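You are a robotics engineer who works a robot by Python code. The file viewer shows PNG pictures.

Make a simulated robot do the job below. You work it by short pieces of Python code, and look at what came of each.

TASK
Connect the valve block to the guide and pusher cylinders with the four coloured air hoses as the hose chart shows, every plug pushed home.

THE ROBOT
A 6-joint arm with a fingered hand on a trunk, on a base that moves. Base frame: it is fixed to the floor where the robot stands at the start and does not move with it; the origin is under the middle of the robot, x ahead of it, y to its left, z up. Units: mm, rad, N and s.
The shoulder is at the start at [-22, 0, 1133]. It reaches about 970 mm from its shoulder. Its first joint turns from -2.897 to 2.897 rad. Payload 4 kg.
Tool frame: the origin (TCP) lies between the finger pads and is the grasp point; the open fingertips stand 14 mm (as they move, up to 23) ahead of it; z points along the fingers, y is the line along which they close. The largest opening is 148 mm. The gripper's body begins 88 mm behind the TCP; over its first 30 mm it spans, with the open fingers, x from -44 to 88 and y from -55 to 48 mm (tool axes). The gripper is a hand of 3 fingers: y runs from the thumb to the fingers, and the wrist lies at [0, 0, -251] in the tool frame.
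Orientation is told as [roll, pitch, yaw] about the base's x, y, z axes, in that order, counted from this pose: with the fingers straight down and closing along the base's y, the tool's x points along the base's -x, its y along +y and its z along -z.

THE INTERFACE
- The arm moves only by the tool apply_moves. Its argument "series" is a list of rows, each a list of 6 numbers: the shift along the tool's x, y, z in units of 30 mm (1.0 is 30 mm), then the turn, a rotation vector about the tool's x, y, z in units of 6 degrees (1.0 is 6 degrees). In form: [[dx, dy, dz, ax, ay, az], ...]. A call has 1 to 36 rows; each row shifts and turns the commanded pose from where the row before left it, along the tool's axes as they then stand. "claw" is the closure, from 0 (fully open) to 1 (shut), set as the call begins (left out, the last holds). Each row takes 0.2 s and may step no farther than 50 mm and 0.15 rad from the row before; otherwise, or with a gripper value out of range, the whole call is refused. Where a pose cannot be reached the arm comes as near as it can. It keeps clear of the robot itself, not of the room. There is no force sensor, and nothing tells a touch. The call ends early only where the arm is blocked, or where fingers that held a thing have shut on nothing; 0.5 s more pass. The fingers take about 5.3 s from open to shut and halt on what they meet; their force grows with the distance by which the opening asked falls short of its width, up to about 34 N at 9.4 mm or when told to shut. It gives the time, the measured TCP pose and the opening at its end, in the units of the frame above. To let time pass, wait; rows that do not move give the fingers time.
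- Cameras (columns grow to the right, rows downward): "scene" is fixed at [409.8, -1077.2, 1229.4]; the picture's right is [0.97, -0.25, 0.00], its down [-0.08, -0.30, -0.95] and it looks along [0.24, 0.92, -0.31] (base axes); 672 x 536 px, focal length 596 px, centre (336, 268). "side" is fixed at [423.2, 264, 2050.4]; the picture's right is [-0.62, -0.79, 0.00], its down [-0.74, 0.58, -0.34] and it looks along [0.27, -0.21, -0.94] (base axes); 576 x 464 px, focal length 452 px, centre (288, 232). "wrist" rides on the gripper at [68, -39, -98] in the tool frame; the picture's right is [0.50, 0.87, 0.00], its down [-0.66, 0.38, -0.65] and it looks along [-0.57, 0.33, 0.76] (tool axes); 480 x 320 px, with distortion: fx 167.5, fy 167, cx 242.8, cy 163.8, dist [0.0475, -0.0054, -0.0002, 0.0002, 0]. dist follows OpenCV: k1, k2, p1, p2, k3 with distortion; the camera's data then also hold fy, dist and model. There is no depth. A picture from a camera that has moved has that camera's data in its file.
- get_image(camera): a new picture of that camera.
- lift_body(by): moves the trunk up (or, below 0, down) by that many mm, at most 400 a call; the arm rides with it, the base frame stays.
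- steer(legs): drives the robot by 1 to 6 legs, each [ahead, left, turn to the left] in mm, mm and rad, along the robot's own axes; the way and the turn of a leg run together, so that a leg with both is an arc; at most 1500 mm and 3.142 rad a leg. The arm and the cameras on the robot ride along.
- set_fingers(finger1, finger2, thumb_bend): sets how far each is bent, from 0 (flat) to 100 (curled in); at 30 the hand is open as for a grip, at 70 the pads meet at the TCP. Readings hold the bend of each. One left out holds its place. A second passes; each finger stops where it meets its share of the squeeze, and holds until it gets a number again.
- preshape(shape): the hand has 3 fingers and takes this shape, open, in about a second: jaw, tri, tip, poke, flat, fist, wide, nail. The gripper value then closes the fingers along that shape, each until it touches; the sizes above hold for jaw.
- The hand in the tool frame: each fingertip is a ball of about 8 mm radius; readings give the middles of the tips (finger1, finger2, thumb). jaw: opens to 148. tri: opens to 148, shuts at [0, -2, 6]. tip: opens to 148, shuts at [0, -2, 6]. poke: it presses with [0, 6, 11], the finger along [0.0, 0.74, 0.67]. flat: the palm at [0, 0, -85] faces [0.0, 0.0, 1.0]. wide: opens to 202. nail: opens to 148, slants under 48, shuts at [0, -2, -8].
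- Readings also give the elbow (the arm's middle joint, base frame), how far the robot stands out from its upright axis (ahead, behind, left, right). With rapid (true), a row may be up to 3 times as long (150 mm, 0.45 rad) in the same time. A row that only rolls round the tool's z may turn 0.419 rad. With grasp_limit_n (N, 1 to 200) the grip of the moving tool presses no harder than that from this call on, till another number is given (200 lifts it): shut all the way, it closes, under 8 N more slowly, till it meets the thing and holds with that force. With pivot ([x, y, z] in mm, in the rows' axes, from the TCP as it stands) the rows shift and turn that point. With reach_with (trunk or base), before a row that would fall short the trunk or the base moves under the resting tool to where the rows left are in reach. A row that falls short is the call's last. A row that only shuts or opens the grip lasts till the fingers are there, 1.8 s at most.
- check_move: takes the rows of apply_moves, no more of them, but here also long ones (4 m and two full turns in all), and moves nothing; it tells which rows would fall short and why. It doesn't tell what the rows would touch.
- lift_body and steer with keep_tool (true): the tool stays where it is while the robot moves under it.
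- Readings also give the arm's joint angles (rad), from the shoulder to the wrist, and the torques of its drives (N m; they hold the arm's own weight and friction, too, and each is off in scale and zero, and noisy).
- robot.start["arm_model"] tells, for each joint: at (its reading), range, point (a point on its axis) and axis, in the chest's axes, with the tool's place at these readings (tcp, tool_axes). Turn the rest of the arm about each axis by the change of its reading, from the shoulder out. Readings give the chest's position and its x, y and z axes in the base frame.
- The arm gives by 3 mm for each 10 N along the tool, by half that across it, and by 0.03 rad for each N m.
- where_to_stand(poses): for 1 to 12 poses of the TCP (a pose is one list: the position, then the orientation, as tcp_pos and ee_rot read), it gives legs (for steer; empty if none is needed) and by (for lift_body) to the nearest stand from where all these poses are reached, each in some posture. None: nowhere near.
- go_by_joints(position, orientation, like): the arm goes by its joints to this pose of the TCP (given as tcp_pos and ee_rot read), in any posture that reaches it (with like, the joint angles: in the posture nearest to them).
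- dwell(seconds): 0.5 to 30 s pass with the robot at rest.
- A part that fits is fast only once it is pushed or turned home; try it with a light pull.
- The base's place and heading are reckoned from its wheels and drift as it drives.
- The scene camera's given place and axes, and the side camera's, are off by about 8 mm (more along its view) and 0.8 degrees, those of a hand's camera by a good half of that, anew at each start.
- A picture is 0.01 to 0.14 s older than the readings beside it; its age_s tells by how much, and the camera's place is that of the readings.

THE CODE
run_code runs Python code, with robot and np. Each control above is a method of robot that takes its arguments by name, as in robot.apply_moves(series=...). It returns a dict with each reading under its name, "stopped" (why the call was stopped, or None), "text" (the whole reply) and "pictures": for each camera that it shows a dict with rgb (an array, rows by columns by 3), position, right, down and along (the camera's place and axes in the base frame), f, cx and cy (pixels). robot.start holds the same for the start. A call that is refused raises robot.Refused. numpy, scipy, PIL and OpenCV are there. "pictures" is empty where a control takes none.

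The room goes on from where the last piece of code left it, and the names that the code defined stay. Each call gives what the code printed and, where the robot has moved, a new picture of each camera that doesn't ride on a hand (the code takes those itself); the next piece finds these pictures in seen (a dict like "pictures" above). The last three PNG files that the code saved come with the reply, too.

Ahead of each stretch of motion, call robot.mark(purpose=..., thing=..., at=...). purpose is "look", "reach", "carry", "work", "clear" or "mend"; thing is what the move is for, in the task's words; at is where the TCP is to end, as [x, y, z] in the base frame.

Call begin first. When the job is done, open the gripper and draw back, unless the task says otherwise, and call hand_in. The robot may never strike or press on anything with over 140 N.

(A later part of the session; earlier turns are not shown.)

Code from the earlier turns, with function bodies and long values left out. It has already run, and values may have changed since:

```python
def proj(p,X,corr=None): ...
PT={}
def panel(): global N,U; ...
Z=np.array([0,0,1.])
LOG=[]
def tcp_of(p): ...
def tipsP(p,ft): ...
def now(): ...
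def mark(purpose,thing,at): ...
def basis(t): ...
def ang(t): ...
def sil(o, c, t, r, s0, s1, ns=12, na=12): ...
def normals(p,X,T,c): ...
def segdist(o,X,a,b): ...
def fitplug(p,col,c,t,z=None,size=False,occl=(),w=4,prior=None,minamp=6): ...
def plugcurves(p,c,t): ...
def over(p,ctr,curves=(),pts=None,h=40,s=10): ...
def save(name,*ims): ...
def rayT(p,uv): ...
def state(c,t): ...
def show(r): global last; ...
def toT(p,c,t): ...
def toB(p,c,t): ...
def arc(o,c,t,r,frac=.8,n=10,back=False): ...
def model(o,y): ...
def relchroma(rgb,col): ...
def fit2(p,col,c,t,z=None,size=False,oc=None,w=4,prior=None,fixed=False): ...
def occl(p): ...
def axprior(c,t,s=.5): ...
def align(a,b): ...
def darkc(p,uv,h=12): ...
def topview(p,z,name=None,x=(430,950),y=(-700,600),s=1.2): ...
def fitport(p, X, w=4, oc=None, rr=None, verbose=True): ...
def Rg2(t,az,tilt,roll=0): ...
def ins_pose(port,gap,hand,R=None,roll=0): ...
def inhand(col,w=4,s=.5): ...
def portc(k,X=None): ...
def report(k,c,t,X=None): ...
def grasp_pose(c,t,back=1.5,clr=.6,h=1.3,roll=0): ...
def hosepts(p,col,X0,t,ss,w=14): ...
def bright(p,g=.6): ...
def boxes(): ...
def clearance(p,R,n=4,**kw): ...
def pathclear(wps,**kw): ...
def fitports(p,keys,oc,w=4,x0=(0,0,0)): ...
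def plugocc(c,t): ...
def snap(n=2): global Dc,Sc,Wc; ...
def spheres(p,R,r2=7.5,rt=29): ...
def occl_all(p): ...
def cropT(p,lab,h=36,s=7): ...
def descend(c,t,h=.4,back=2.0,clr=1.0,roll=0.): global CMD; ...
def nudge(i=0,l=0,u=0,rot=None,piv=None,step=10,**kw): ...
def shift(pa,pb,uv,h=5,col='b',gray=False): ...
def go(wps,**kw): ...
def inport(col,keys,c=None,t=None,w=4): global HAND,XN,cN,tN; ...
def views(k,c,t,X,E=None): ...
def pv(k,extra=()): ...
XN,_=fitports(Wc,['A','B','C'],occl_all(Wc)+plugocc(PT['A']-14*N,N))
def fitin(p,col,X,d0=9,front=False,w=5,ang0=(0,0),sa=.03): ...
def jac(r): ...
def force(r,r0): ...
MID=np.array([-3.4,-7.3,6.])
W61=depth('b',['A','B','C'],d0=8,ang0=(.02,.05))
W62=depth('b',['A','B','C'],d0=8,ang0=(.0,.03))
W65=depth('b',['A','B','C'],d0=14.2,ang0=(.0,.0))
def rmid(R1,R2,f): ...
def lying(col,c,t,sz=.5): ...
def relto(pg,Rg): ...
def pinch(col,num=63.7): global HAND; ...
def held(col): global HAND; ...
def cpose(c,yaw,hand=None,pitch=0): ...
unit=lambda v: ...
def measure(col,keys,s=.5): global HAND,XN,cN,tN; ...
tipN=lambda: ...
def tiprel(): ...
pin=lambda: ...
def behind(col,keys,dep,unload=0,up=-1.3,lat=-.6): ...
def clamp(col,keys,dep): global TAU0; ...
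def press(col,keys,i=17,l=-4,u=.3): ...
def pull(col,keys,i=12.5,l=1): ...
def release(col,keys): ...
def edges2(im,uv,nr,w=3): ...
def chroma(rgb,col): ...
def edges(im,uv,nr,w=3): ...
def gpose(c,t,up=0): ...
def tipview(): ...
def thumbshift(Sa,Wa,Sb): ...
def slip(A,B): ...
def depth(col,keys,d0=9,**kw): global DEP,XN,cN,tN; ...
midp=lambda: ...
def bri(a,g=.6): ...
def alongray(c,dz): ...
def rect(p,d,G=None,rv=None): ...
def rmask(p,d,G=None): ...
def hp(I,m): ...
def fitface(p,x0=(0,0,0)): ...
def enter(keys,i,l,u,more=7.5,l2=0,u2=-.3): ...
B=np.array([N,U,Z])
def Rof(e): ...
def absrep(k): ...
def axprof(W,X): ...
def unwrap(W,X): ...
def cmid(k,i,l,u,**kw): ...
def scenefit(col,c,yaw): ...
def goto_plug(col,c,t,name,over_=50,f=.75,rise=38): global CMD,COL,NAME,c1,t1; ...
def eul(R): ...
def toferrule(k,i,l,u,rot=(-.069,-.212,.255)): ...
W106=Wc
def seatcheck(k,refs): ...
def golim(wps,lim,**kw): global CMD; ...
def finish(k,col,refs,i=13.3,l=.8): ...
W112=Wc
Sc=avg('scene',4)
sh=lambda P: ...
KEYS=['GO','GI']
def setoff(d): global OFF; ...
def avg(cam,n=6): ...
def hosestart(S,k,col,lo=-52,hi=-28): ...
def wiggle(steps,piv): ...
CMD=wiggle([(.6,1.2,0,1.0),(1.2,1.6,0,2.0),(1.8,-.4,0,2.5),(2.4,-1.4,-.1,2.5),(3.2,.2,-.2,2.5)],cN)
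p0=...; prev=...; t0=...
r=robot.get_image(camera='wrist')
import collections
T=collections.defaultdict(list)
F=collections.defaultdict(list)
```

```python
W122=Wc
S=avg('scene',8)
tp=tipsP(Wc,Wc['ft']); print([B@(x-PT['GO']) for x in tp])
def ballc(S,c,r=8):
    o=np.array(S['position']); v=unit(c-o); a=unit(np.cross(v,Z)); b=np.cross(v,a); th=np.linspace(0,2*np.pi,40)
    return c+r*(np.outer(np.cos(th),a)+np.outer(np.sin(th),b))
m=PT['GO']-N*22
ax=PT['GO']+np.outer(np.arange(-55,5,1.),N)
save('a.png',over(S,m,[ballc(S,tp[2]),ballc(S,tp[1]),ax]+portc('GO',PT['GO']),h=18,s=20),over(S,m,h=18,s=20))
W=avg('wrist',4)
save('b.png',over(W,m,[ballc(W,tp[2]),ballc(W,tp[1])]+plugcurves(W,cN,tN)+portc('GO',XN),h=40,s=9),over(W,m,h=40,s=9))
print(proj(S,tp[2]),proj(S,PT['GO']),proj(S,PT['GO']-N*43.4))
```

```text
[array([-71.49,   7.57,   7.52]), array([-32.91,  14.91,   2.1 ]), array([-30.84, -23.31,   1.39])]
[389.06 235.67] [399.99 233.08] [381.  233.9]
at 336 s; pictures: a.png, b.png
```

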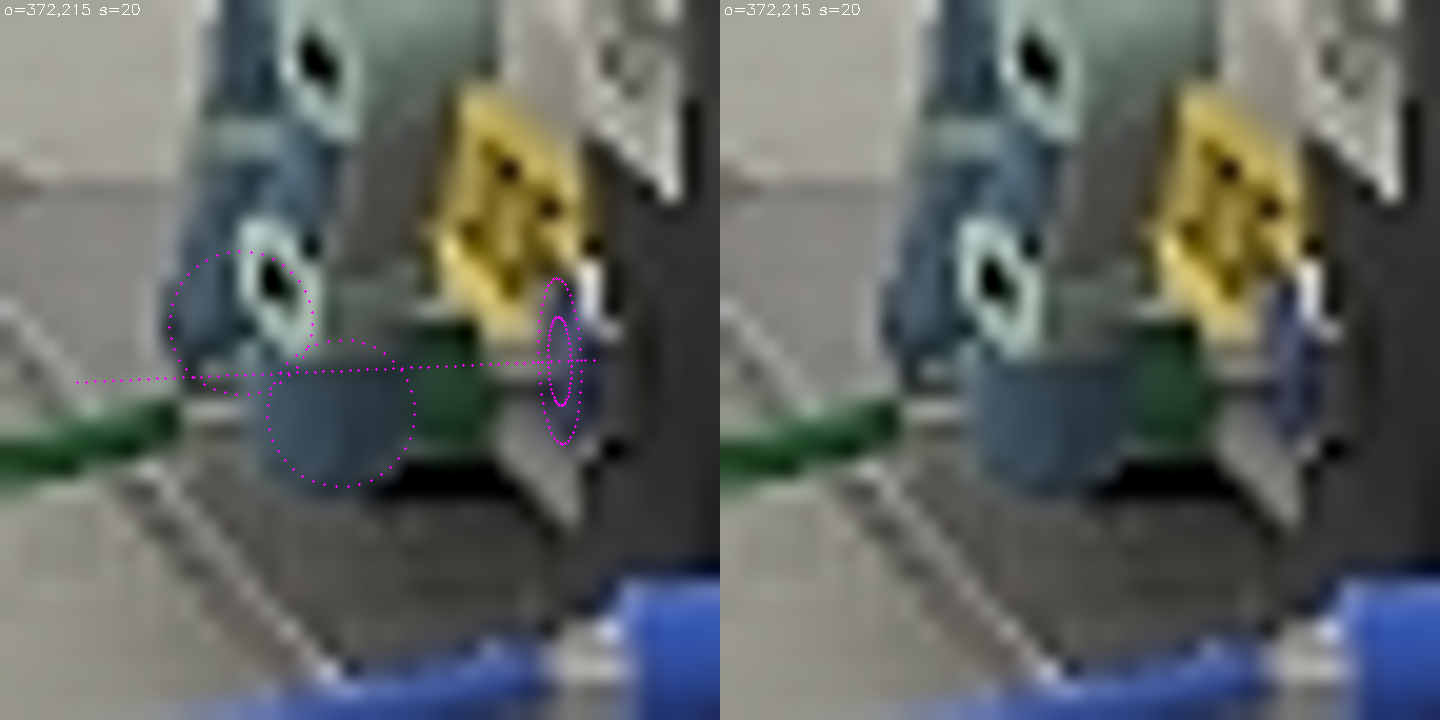

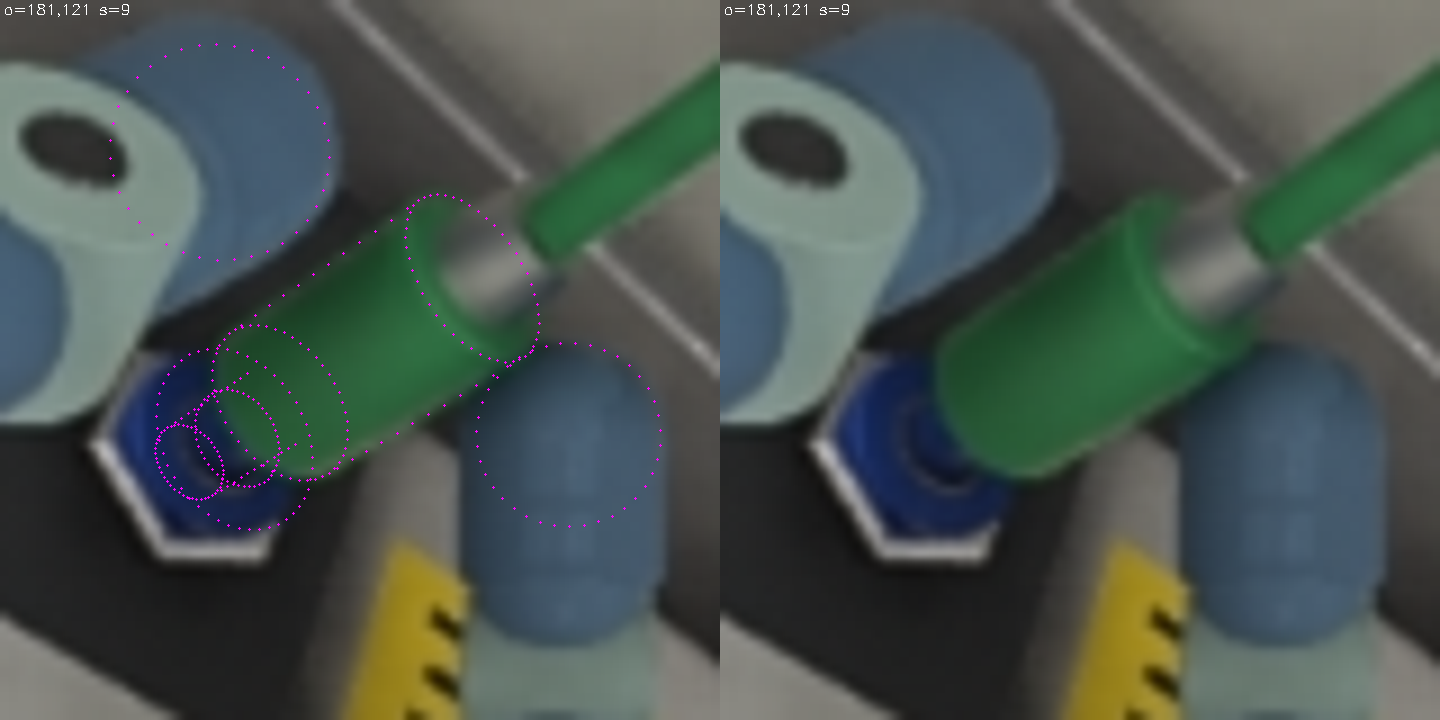

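```python
fer=PT['GO']+B.T@np.array([-39.4,-.3,-3.7])
print(proj(Wc,fer),proj(Wc,cN-19*tN), 'rear centre',proj(Wc,cN-12.7*tN))
for k,col in (('W61','b'),('W106','b'),('W112','y'),('W121','g')):
    W=globals()[k]; p,R=tcp_of(W); m=p+R@MID
    best=None
    for di in (-2,1,4):
        c0=m+N*(19+di)+U*1-Z*1
        c,t,E=fitplug(W,col,c0,N,occl=occl_all(W),w=5,prior=lambda y:[(y[3]-ang(N)[0])/.1,(y[4]-.04)/.05,(y[2]-c0[2])/.3])
        if best is None or len(E)>len(best[2]): best=(c,t,E)
    c,t,E=best; print(k,len(E),'mid-ferrule',B@(m-(c-19*t)),'rear centre px',proj(W,c-12.7*t),W['ft'][1])
for d in ([-5,2,-4.5],[-6,2.5,-4.5],[-6.5,3,-4.5],[-7,2.5,-4.5]):
    print(d,proj(Wc,cN-12.7*tN-B.T@np.array(d)))
```

```text
[238.73 149.03] [239.77 147.94] rear centre [233.78 151.83]
plug b [840.94  -5.84 908.6 ] [-5.21  5.17] [ 8.  25.4] n 34 rms px 0.19 sd [0.36 0.14 0.27] [0.97 1.5 ]
plug b [840.94  -5.85 908.61] [-5.15  5.  ] [ 8.  25.4] n 34 rms px 0.19 sd [0.37 0.14 0.27] [0.97 1.49]
plug b [840.99  -5.85 908.59] [-5.12  4.95] [ 8.  25.4] n 34 rms px 0.2 sd [0.36 0.14 0.27] [0.97 1.49]
W61 34 mid-ferrule [-0.92 -0.03  2.65] rear centre px [224.15 154.78] [-12.1, 9.4, 5.8]
plug b [ 815.23 -263.6   907.29] [-6.99  5.17] [ 8.  25.4] n 32 rms px 0.15 sd [0.47 0.19 0.35] [1.28 1.76]
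plug b [ 815.38 -263.56  907.24] [-6.18  4.08] [ 8.  25.4] n 34 rms px 0.17 sd [0.44 0.18 0.33] [1.12 1.57]
plug b [ 815.33 -263.57  907.27] [-6.23  4.11] [ 8.  25.4] n 34 rms px 0.18 sd [0.46 0.19 0.35] [1.13 1.59]
W106 34 mid-ferrule [ 1.31 -0.79  2.11] rear centre px [226.53 154.43] [-12.9, 6.9, 6.3]
plug y [ 807.79 -414.72  909.13] [-5.23  1.49] [ 8.  25.4] n 40 rms px 0.13 sd [0.35 0.14 0.25] [0.7 1.1]
plug y [ 807.76 -414.73  909.13] [-5.47  1.67] [ 8.  25.4] n 40 rms px 0.13 sd [0.35 0.14 0.25] [0.7 1.1]
plug y [ 807.8  -414.73  909.13] [-5.31  1.52] [ 8.  25.4] n 40 rms px 0.12 sd [0.35 0.14 0.25] [0.7  1.09]
W112 40 mid-ferrule [-3.82 -1.64  1.48] rear centre px [222.8  157.97] [-12.6, 8.5, 5.6]
plug g [844.87 118.39 906.95] [-5.28  8.58] [ 8.  25.4] n 33 rms px 0.11 sd [0.5  0.19 0.36] [1.33 2.08]
plug g [844.93 118.41 906.91] [-5.22  8.52] [ 8.  25.4] n 33 rms px 0.11 sd [0.48 0.18 0.34] [1.32 2.06]
plug g [844.95 118.41 906.91] [-5.26  8.54] [ 8.  25.4] n 33 rms px 0.1 sd [0.48 0.18 0.34] [1.3  2.04]
W121 33 mid-ferrule [-0.58 -2.67  3.55] rear centre px [227.   156.02] [-11.8, 6.8, 6.5]
[-5, 2, -4.5] [226.13 156.85]
[-6, 2.5, -4.5] [224.77 156.93]
[-6.5, 3, -4.5] [223.86 156.78]
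[-7, 2.5, -4.5] [223.88 157.4 ]
at 336 s; pictures: none, as the robot has not moved
```

```python
cmid('GO',-41,-.8,-4.2,step=10)
depth('g',KEYS,d0=7,front=True,w=4,sa=.15); absrep('GO'); print(hosestart(Sc,'GO','g'),'rear px',proj(Wc,cN-12.7*tN))
save('c.png',cropT(Wc,'now'),cropT(W112,'W112'),cropT(W61,'W61'))
```

```text
None 336.9 [817.3, 124.8, 913.0] [-0.069, -0.208, 0.256] 35.2 [63.0, 66.0, 60.0] [[25.2, 14.8, -8.6], [-12.6, 6.8, 7.0], [-0.4, -27.3, 6.1]] q [-0.188, 0.305, 0.0, 1.37, -0.115, 1.035, -1.578] tau [-0.29, -19.57, -0.38, -8.0, -0.09, -0.23, 0.04] [181.4, 24.8, 935.5]
3 rows; err [-1.13 -1.09 -0.09] [-0.15  0.    0.23]
ports shift (in,left,up) [ 0.14  3.71 -2.96] sd [0.92 1.67 0.68] n [0, 48] rms 0.42
depth 6.25 +- 0.63 yaw,pitch [3.68 2.81] off [-1.94  0.14] n [7, 12, 19, 8] rms 0.2
tips rel port [array([-38.17,  10.7 ,  -1.42]), array([-38.22, -25.52,  -0.61])] force [-0.24  0.3   0.45] mid [-42.14  -5.69  -1.32] ferrule [-39.51  -4.68  -1.96]
abs mid [-42.    -1.98  -4.28] abs ferrule [-39.36  -0.97  -4.92] cmd mid [-41.   -0.8  -4.2]
(-33.8, -43.2) rear px [223.23 158.16]
at 337 s; pictures: scene, side, a.png, c.png
```

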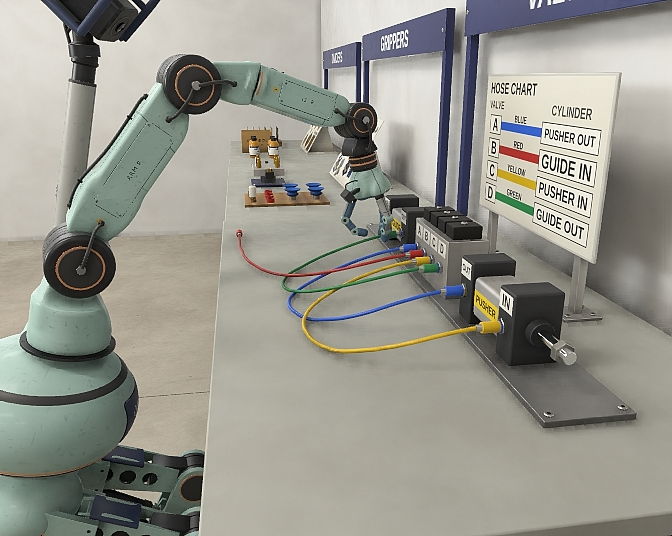

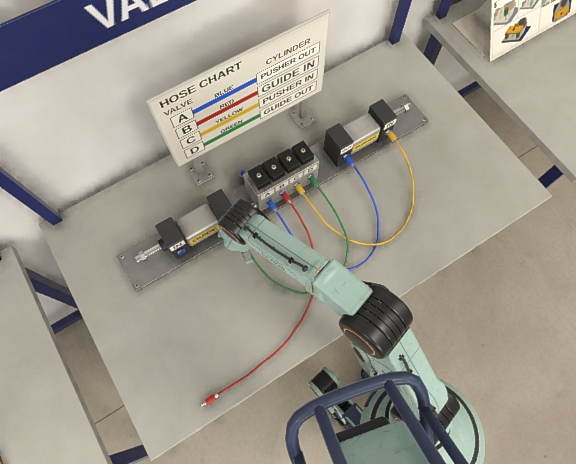

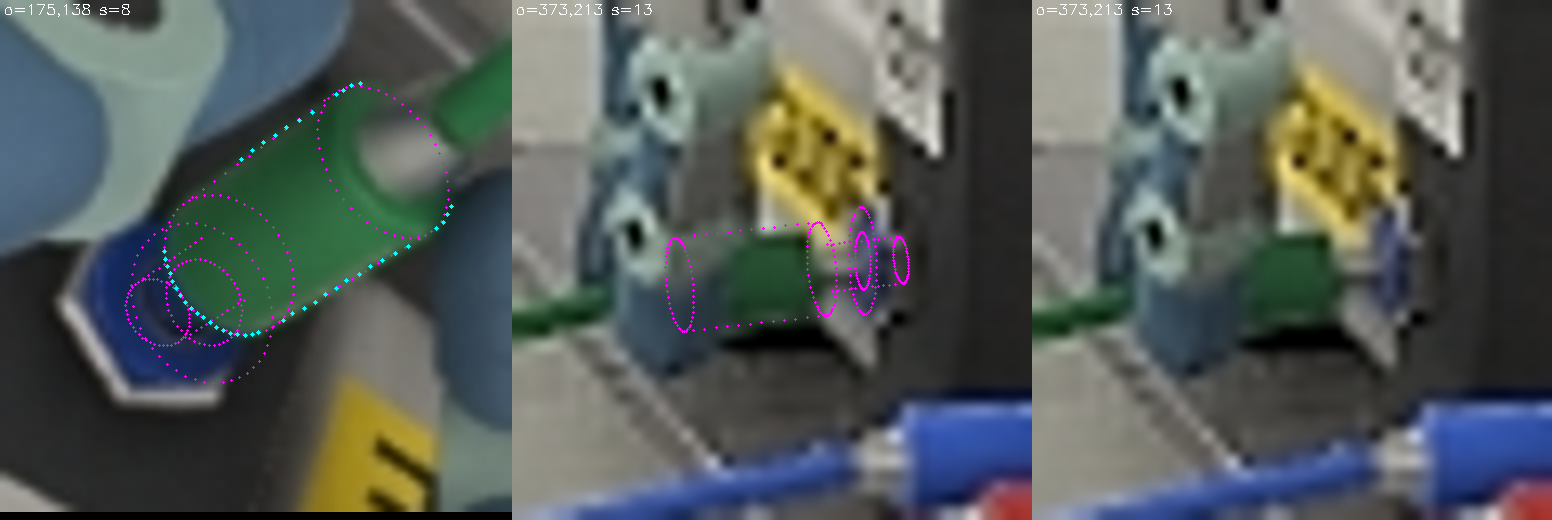

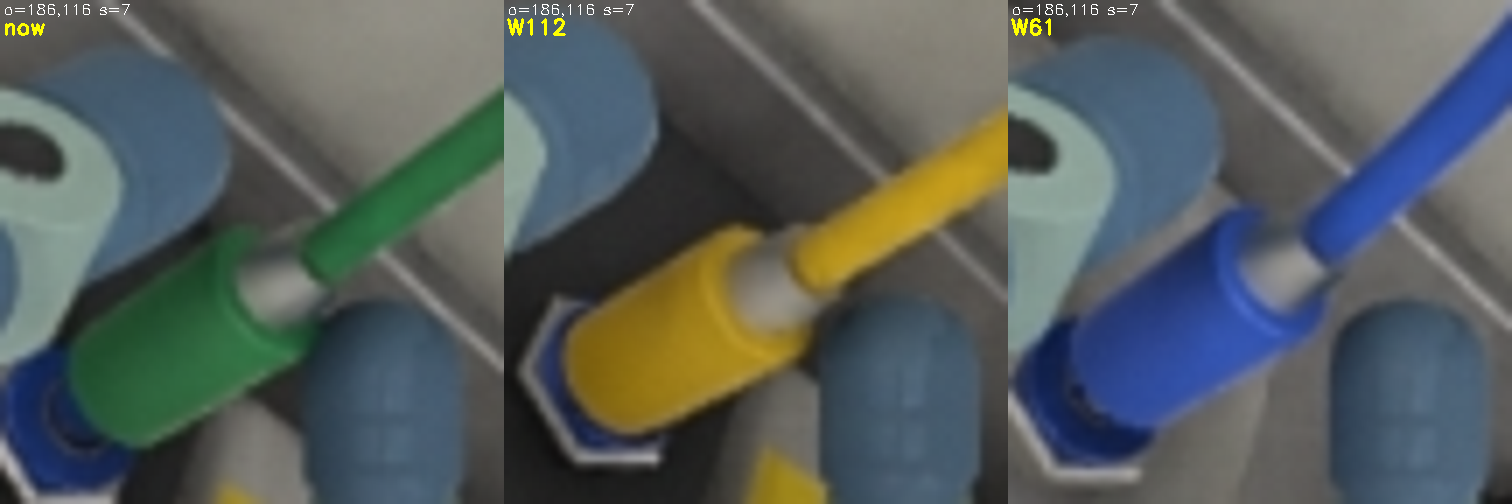

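```python
W123=Wc
TAU0=np.mean([l['joint torques'] for l in LOG[-2:]],0)
r=robot.set_fingers(finger2=72,thumb_bend=67.5); show(r); print('force',force(r,TAU0),'d',np.linalg.norm(np.subtract(*r['fingertips'][1:])))
depth('g',KEYS,d0=6,front=True,w=3); absrep('GO'); print(hosestart(Sc,'GO','g'))
W124=Wc; S124=Sc
save('c.png',cropT(Wc,'now'),cropT(W62,'W62'),cropT(W65,'W65'))
```

```text
None 338.2 [817.8, 124.5, 913.2] [-0.069, -0.208, 0.256] 25.7 [63.0, 71.0, 68.0] [[25.2, 14.8, -8.6], [-4.1, 6.6, 4.0], [0.2, -14.1, 7.1]] q [-0.188, 0.307, 0.0, 1.368, -0.113, 1.035, -1.578] tau [-0.74, -18.97, -0.1, -7.22, 0.2, 0.13, 0.01] [181.5, 24.7, 935.5]
force [-1.61  0.85 -0.79] d 21.367966679120407
ports shift (in,left,up) [ 0.14  3.81 -3.18] sd [0.92 1.68 0.68] n [0, 48] rms 0.42
depth 6.72 +- 1.22 yaw,pitch [2.85 2.43] off [-1.56 -0.25] n [0, 12, 7, 1] rms 0.11
tips rel port [array([-46.01,   7.23,   0.1 ]), array([-42.41, -13.69,  -2.33])] force [-1.61  0.85 -0.79] mid [-41.6   -6.08  -1.01] ferrule [-39.09  -3.67  -2.05]
abs mid [-41.46  -2.27  -4.19] abs ferrule [-38.95   0.14  -5.23] cmd mid [-41.   -0.8  -4.2]
(-39.8, -50.2)
at 338 s; pictures: scene, side, a.png, c.png
```

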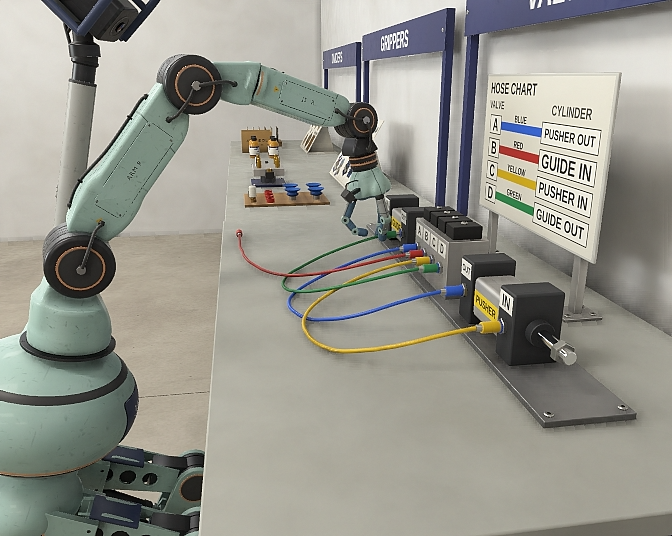

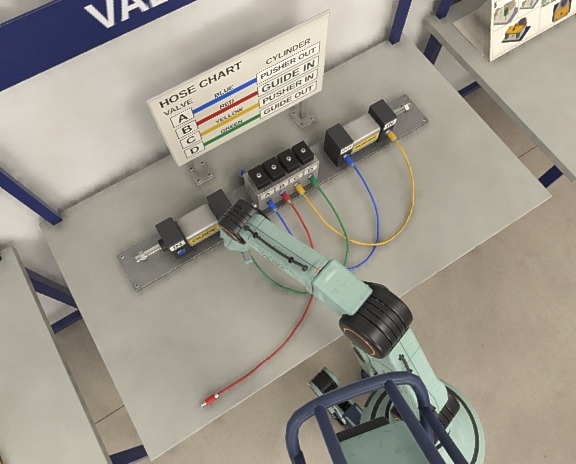

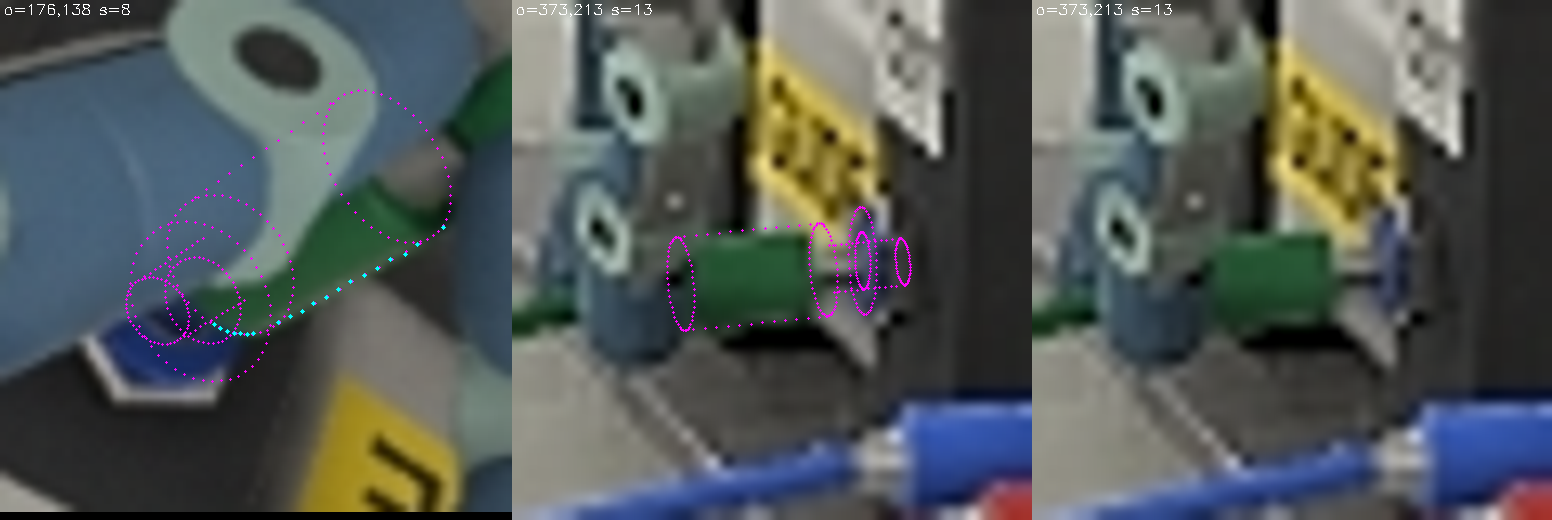

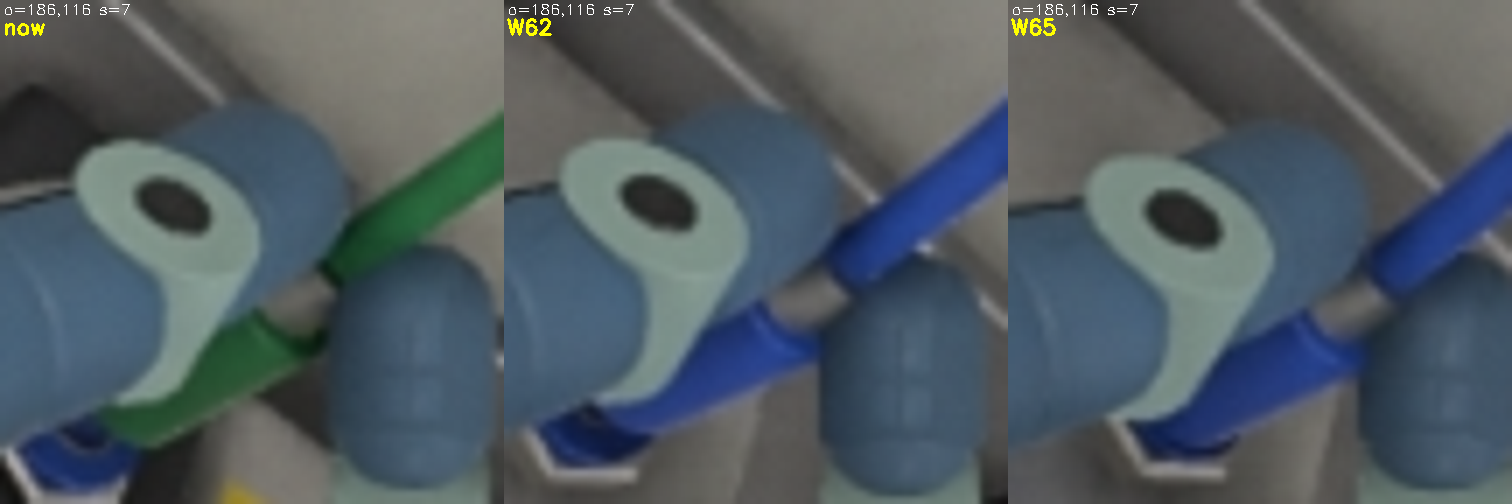

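```python
mark('work','press the green hose plug into GUIDE OUT',now()[0]+N*12+Z*3)
nudge(2.0,-.3,3.3,step=4)
depth('g',KEYS,d0=6,front=True,w=3); absrep('GO')
m=PT['GO']-N*25; ax=PT['GO']+np.outer(np.arange(-65,5,1.),N)
save('b.png',over(S124,m,[ax],h=20,s=16),over(Sc,m,[ax],h=20,s=16))
save('c.png',cropT(Wc,'now'),cropT(W124,'before'),cropT(W65,'W65'))
```

```text
None 339.3 [818.3, 124.7, 915.7] [-0.069, -0.206, 0.256] 27.2 [63.0, 72.0, 66.0] [[25.2, 14.8, -8.6], [-3.7, 4.2, 4.2], [0.1, -17.1, 6.5]] q [-0.187, 0.307, 0.0, 1.358, -0.112, 1.047, -1.58] tau [0.17, -20.14, -0.19, -8.8, -0.35, -0.99, 0.0] [181.1, 24.8, 935.5]
3 rows; err [-2.81 -0.92 -0.51] [-0.06  0.08  0.12]
ports shift (in,left,up) [-0.03  4.04 -3.66] sd [0.91 1.67 0.7 ] n [0, 46] rms 0.41
depth 8.04 +- 0.96 yaw,pitch [3.79 0.72] off [-1.71 -0.26] n [0, 12, 7, 0] rms 0.13
tips rel port [array([-45.59,   4.6 ,   3.27]), array([-41.54, -16.73,   1.73])] force [3.13 0.01 0.15] mid [-41.67  -6.32   2.25] ferrule [-37.77  -4.48  -0.79]
abs mid [-41.7   -2.28  -1.41] abs ferrule [-37.79  -0.44  -4.46] cmd mid [-39.   -1.1  -0.9]
at 339 s; pictures: scene, side, a.png, b.png, c.png
```

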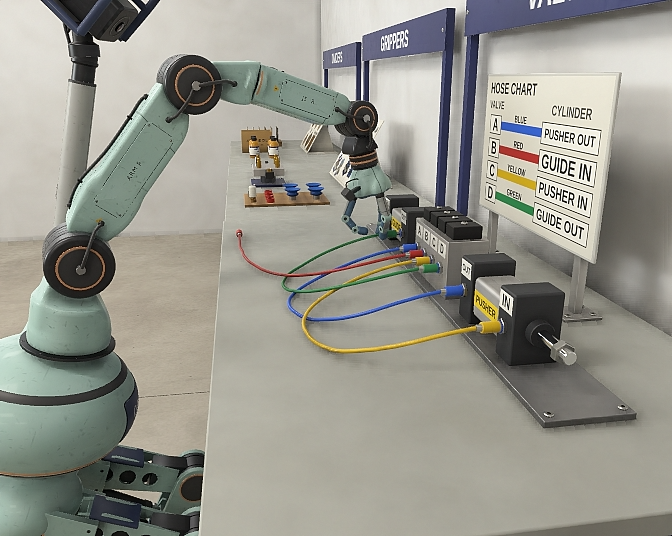

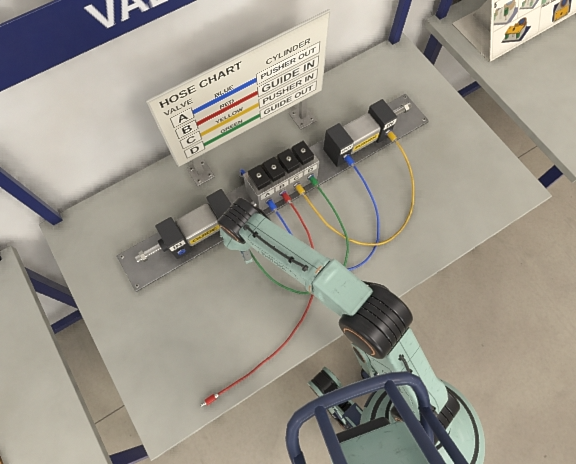

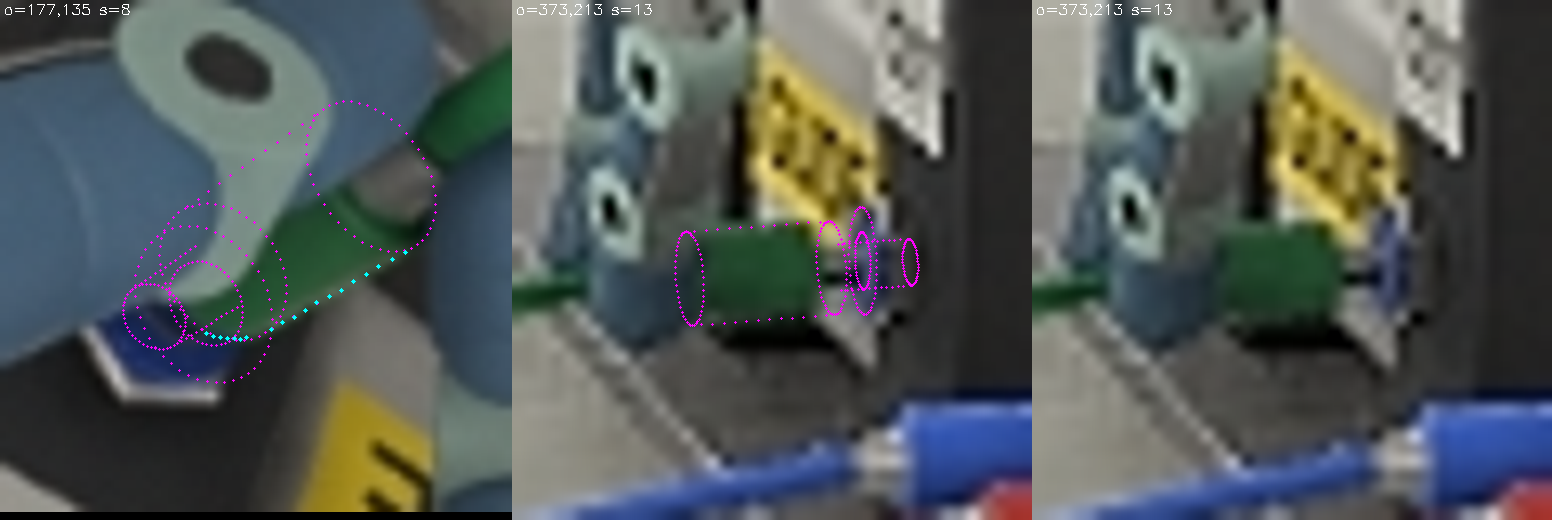

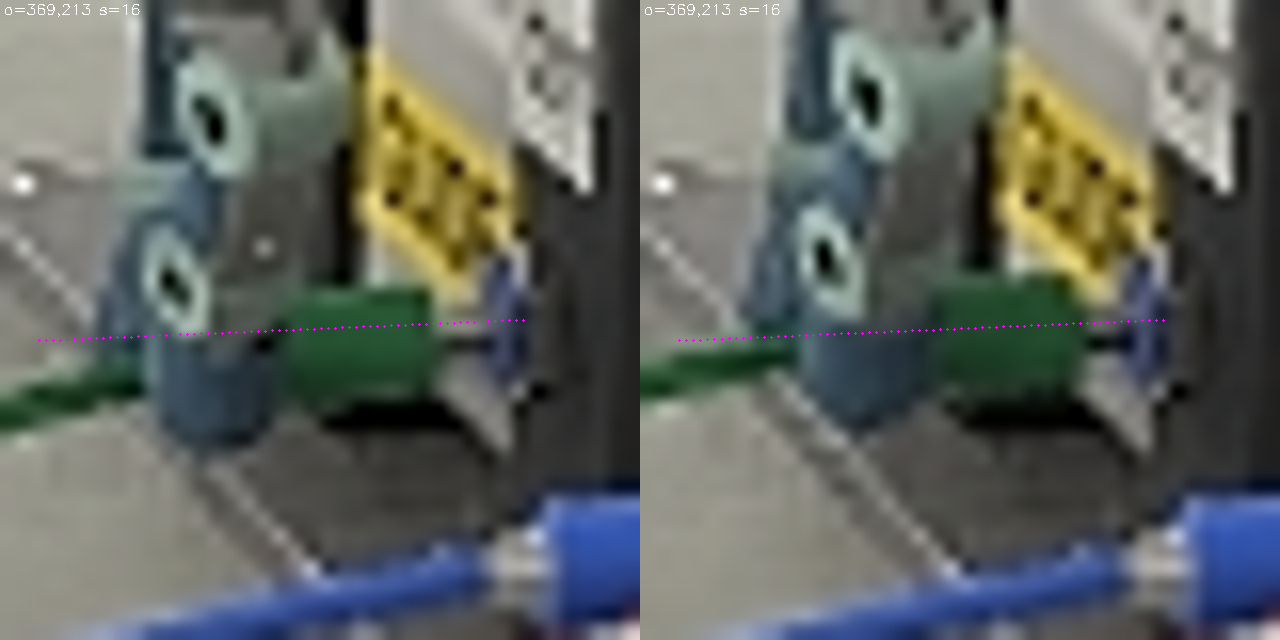

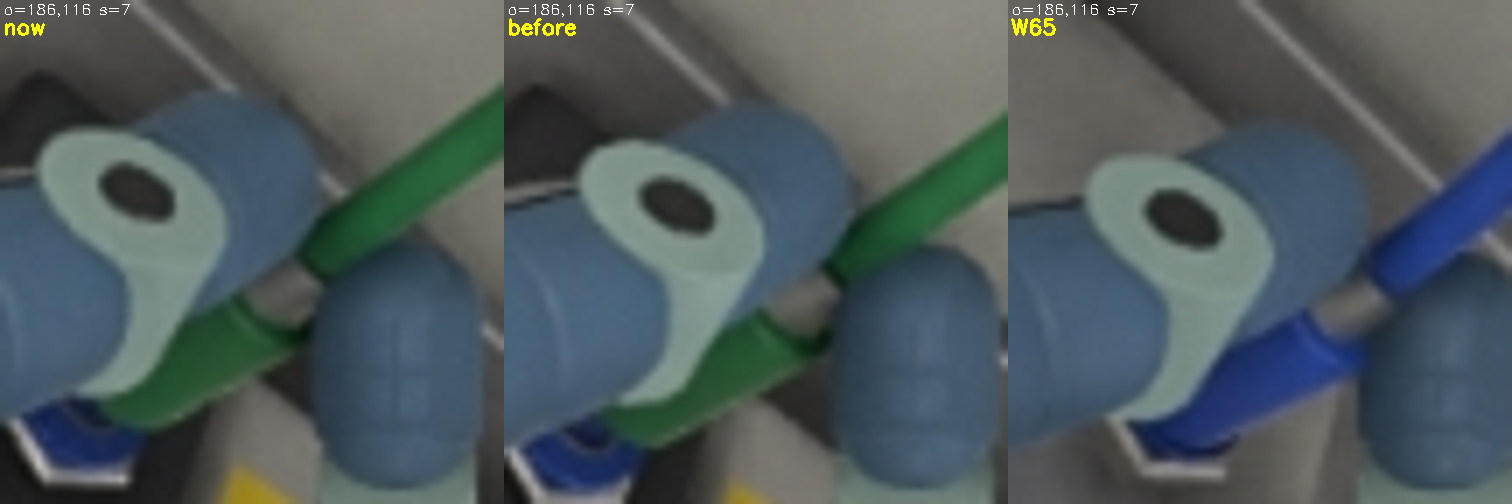

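```python
W125=Wc; S125=Sc
nudge(6.5,-.6,.5,step=4)
depth('g',KEYS,d0=9,front=True,w=3); absrep('GO')
save('b.png',over(S125,m,[ax],h=20,s=16),over(Sc,m,[ax],h=20,s=16))
save('c.png',cropT(Wc,'now'),cropT(W125,'before'),cropT(W65,'W65'))
```

```text
None 340.5 [823.9, 122.1, 917.0] [-0.069, -0.206, 0.255] 25.6 [63.0, 72.0, 66.0] [[25.2, 14.8, -8.6], [-2.3, 5.9, 3.9], [0.1, -14.9, 6.1]] q [-0.182, 0.325, 0.0, 1.326, -0.108, 1.061, -1.587] tau [0.79, -19.63, -0.25, -10.73, -0.43, -1.88, -0.08] [181.9, 25.9, 935.6]
4 rows; err [-2.17  0.09  0.19] [-0.1   0.06  0.  ]
ports shift (in,left,up) [ 0.21  3.35 -2.01] sd [0.91 1.73 0.74] n [0, 46] rms 0.4
depth 11.23 +- 0.85 yaw,pitch [2.29 1.02] off [-0.38 -0.2 ] n [0, 12, 4, 0] rms 0.1
tips rel port [array([-40.69,   6.88,   2.71]), array([-35.58, -13.51,   1.53])] force [6.98 0.68 0.99] mid [-34.88  -5.18   1.81] ferrule [-34.63  -1.99  -0.92]
abs mid [-34.67  -1.83  -0.21] abs ferrule [-34.42   1.36  -2.93] cmd mid [-32.5  -1.7  -0.4]
at 340 s; pictures: scene, side, a.png, b.png, c.png
```

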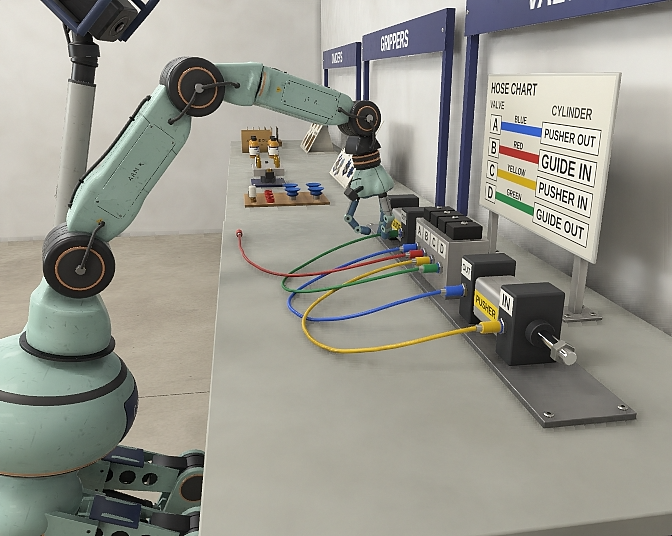

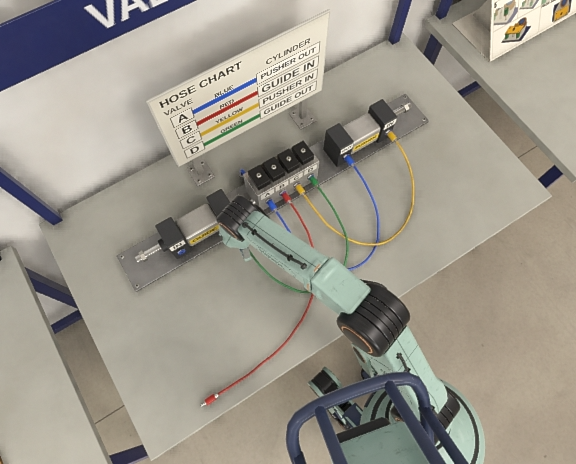

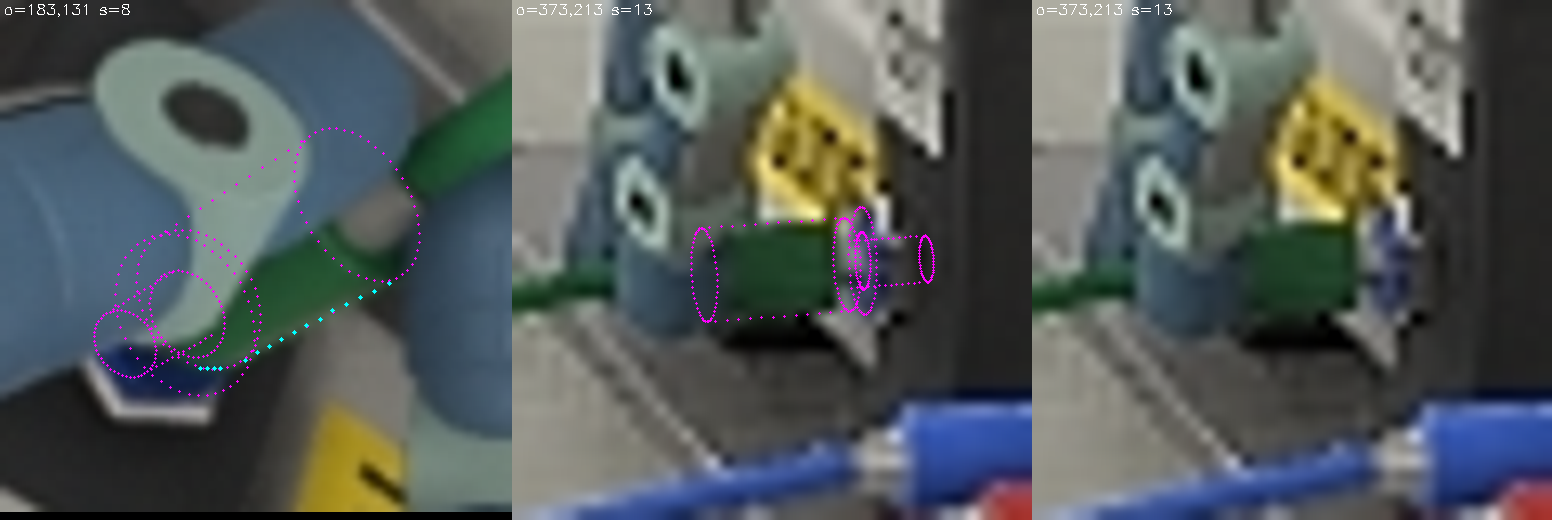

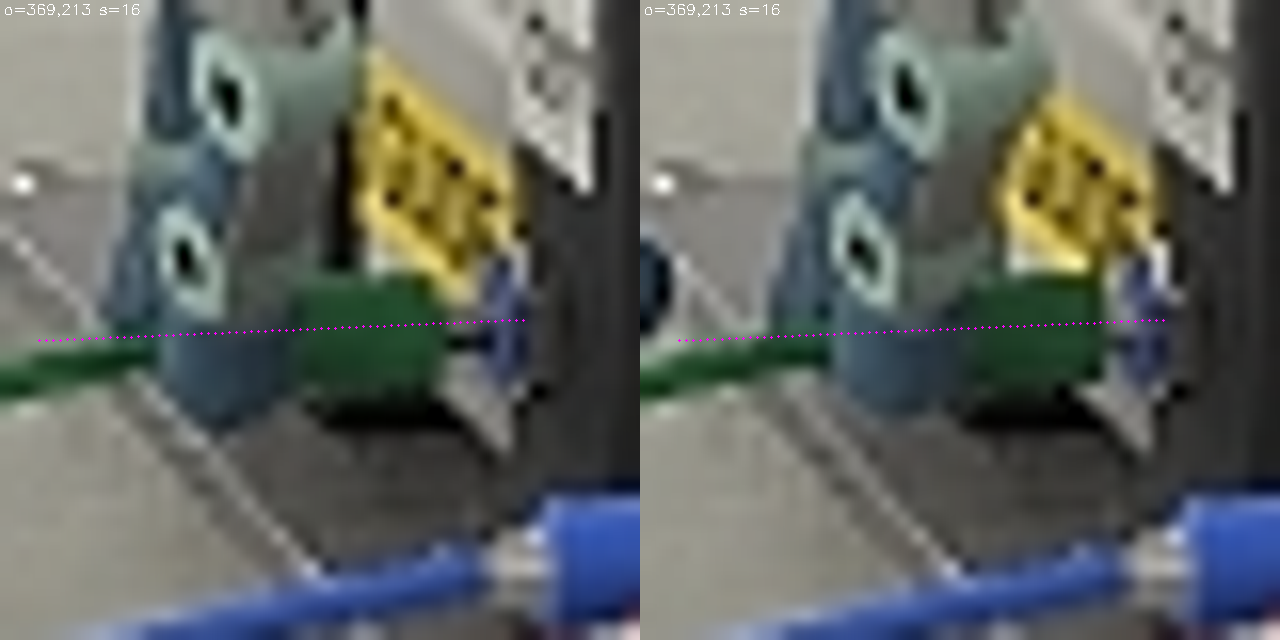

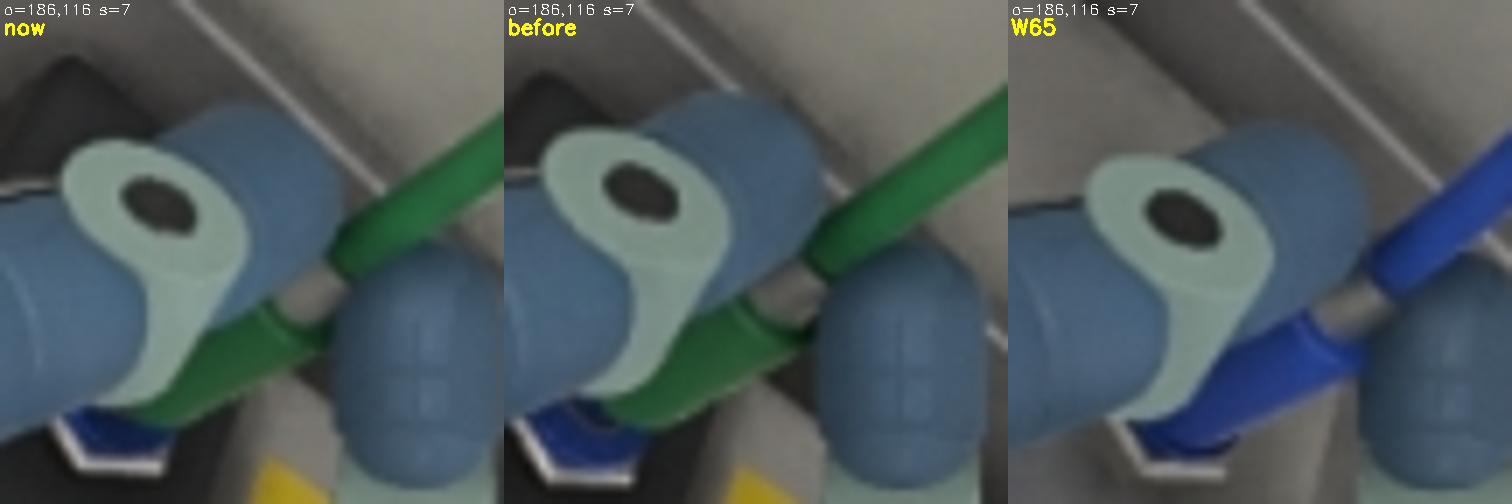

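```python
W126=Wc; S126=Sc
p,R=CMD; go([(p+N*4-U*1.7,R),(p+N*11.3-U*2.9,R)],step=6,blend=2)
depth('g',KEYS,d0=14,front=True,w=3); absrep('GO')
save('b.png',over(S126,m,[ax],h=20,s=16),over(Sc,m,[ax],h=20,s=16))
save('c.png',cropT(Wc,'now'),cropT(W126,'before'),cropT(W65,'W65'))
```

```text
None 341.7 [831.3, 120.5, 917.4] [-0.068, -0.201, 0.253] 25.1 [63.0, 71.0, 68.0] [[25.2, 14.8, -8.6], [-2.3, 8.1, 4.4], [0.6, -13.0, 7.0]] q [-0.175, 0.353, 0.0, 1.279, -0.103, 1.087, -1.595] tau [1.44, -19.58, -0.28, -13.38, -1.05, -3.75, -0.14] [180.1, 26.3, 935.6]
4 rows; err [-6.51  1.    2.32] [-0.03  0.31 -0.11]
ports shift (in,left,up) [ 0.05  5.48 -1.78] sd [0.9  1.87 0.81] n [0, 39] rms 0.38
depth 17.32 +- 1.02 yaw,pitch [3.22 1.39] off [-2.39 -0.3 ] n [0, 12, 2, 0] rms 0.11
tips rel port [array([-34.25,   4.42,   3.97]), array([-29.46, -16.43,   2.28])] force [15.09  0.62  1.42] mid [-27.86  -9.72   3.67] ferrule [-28.51  -4.48  -1.2 ]
abs mid [-27.81  -4.25   1.89] abs ferrule [-28.46   1.    -2.98] cmd mid [-21.2  -4.6  -0.4]
at 342 s; pictures: scene, side, a.png, b.png, c.png
```

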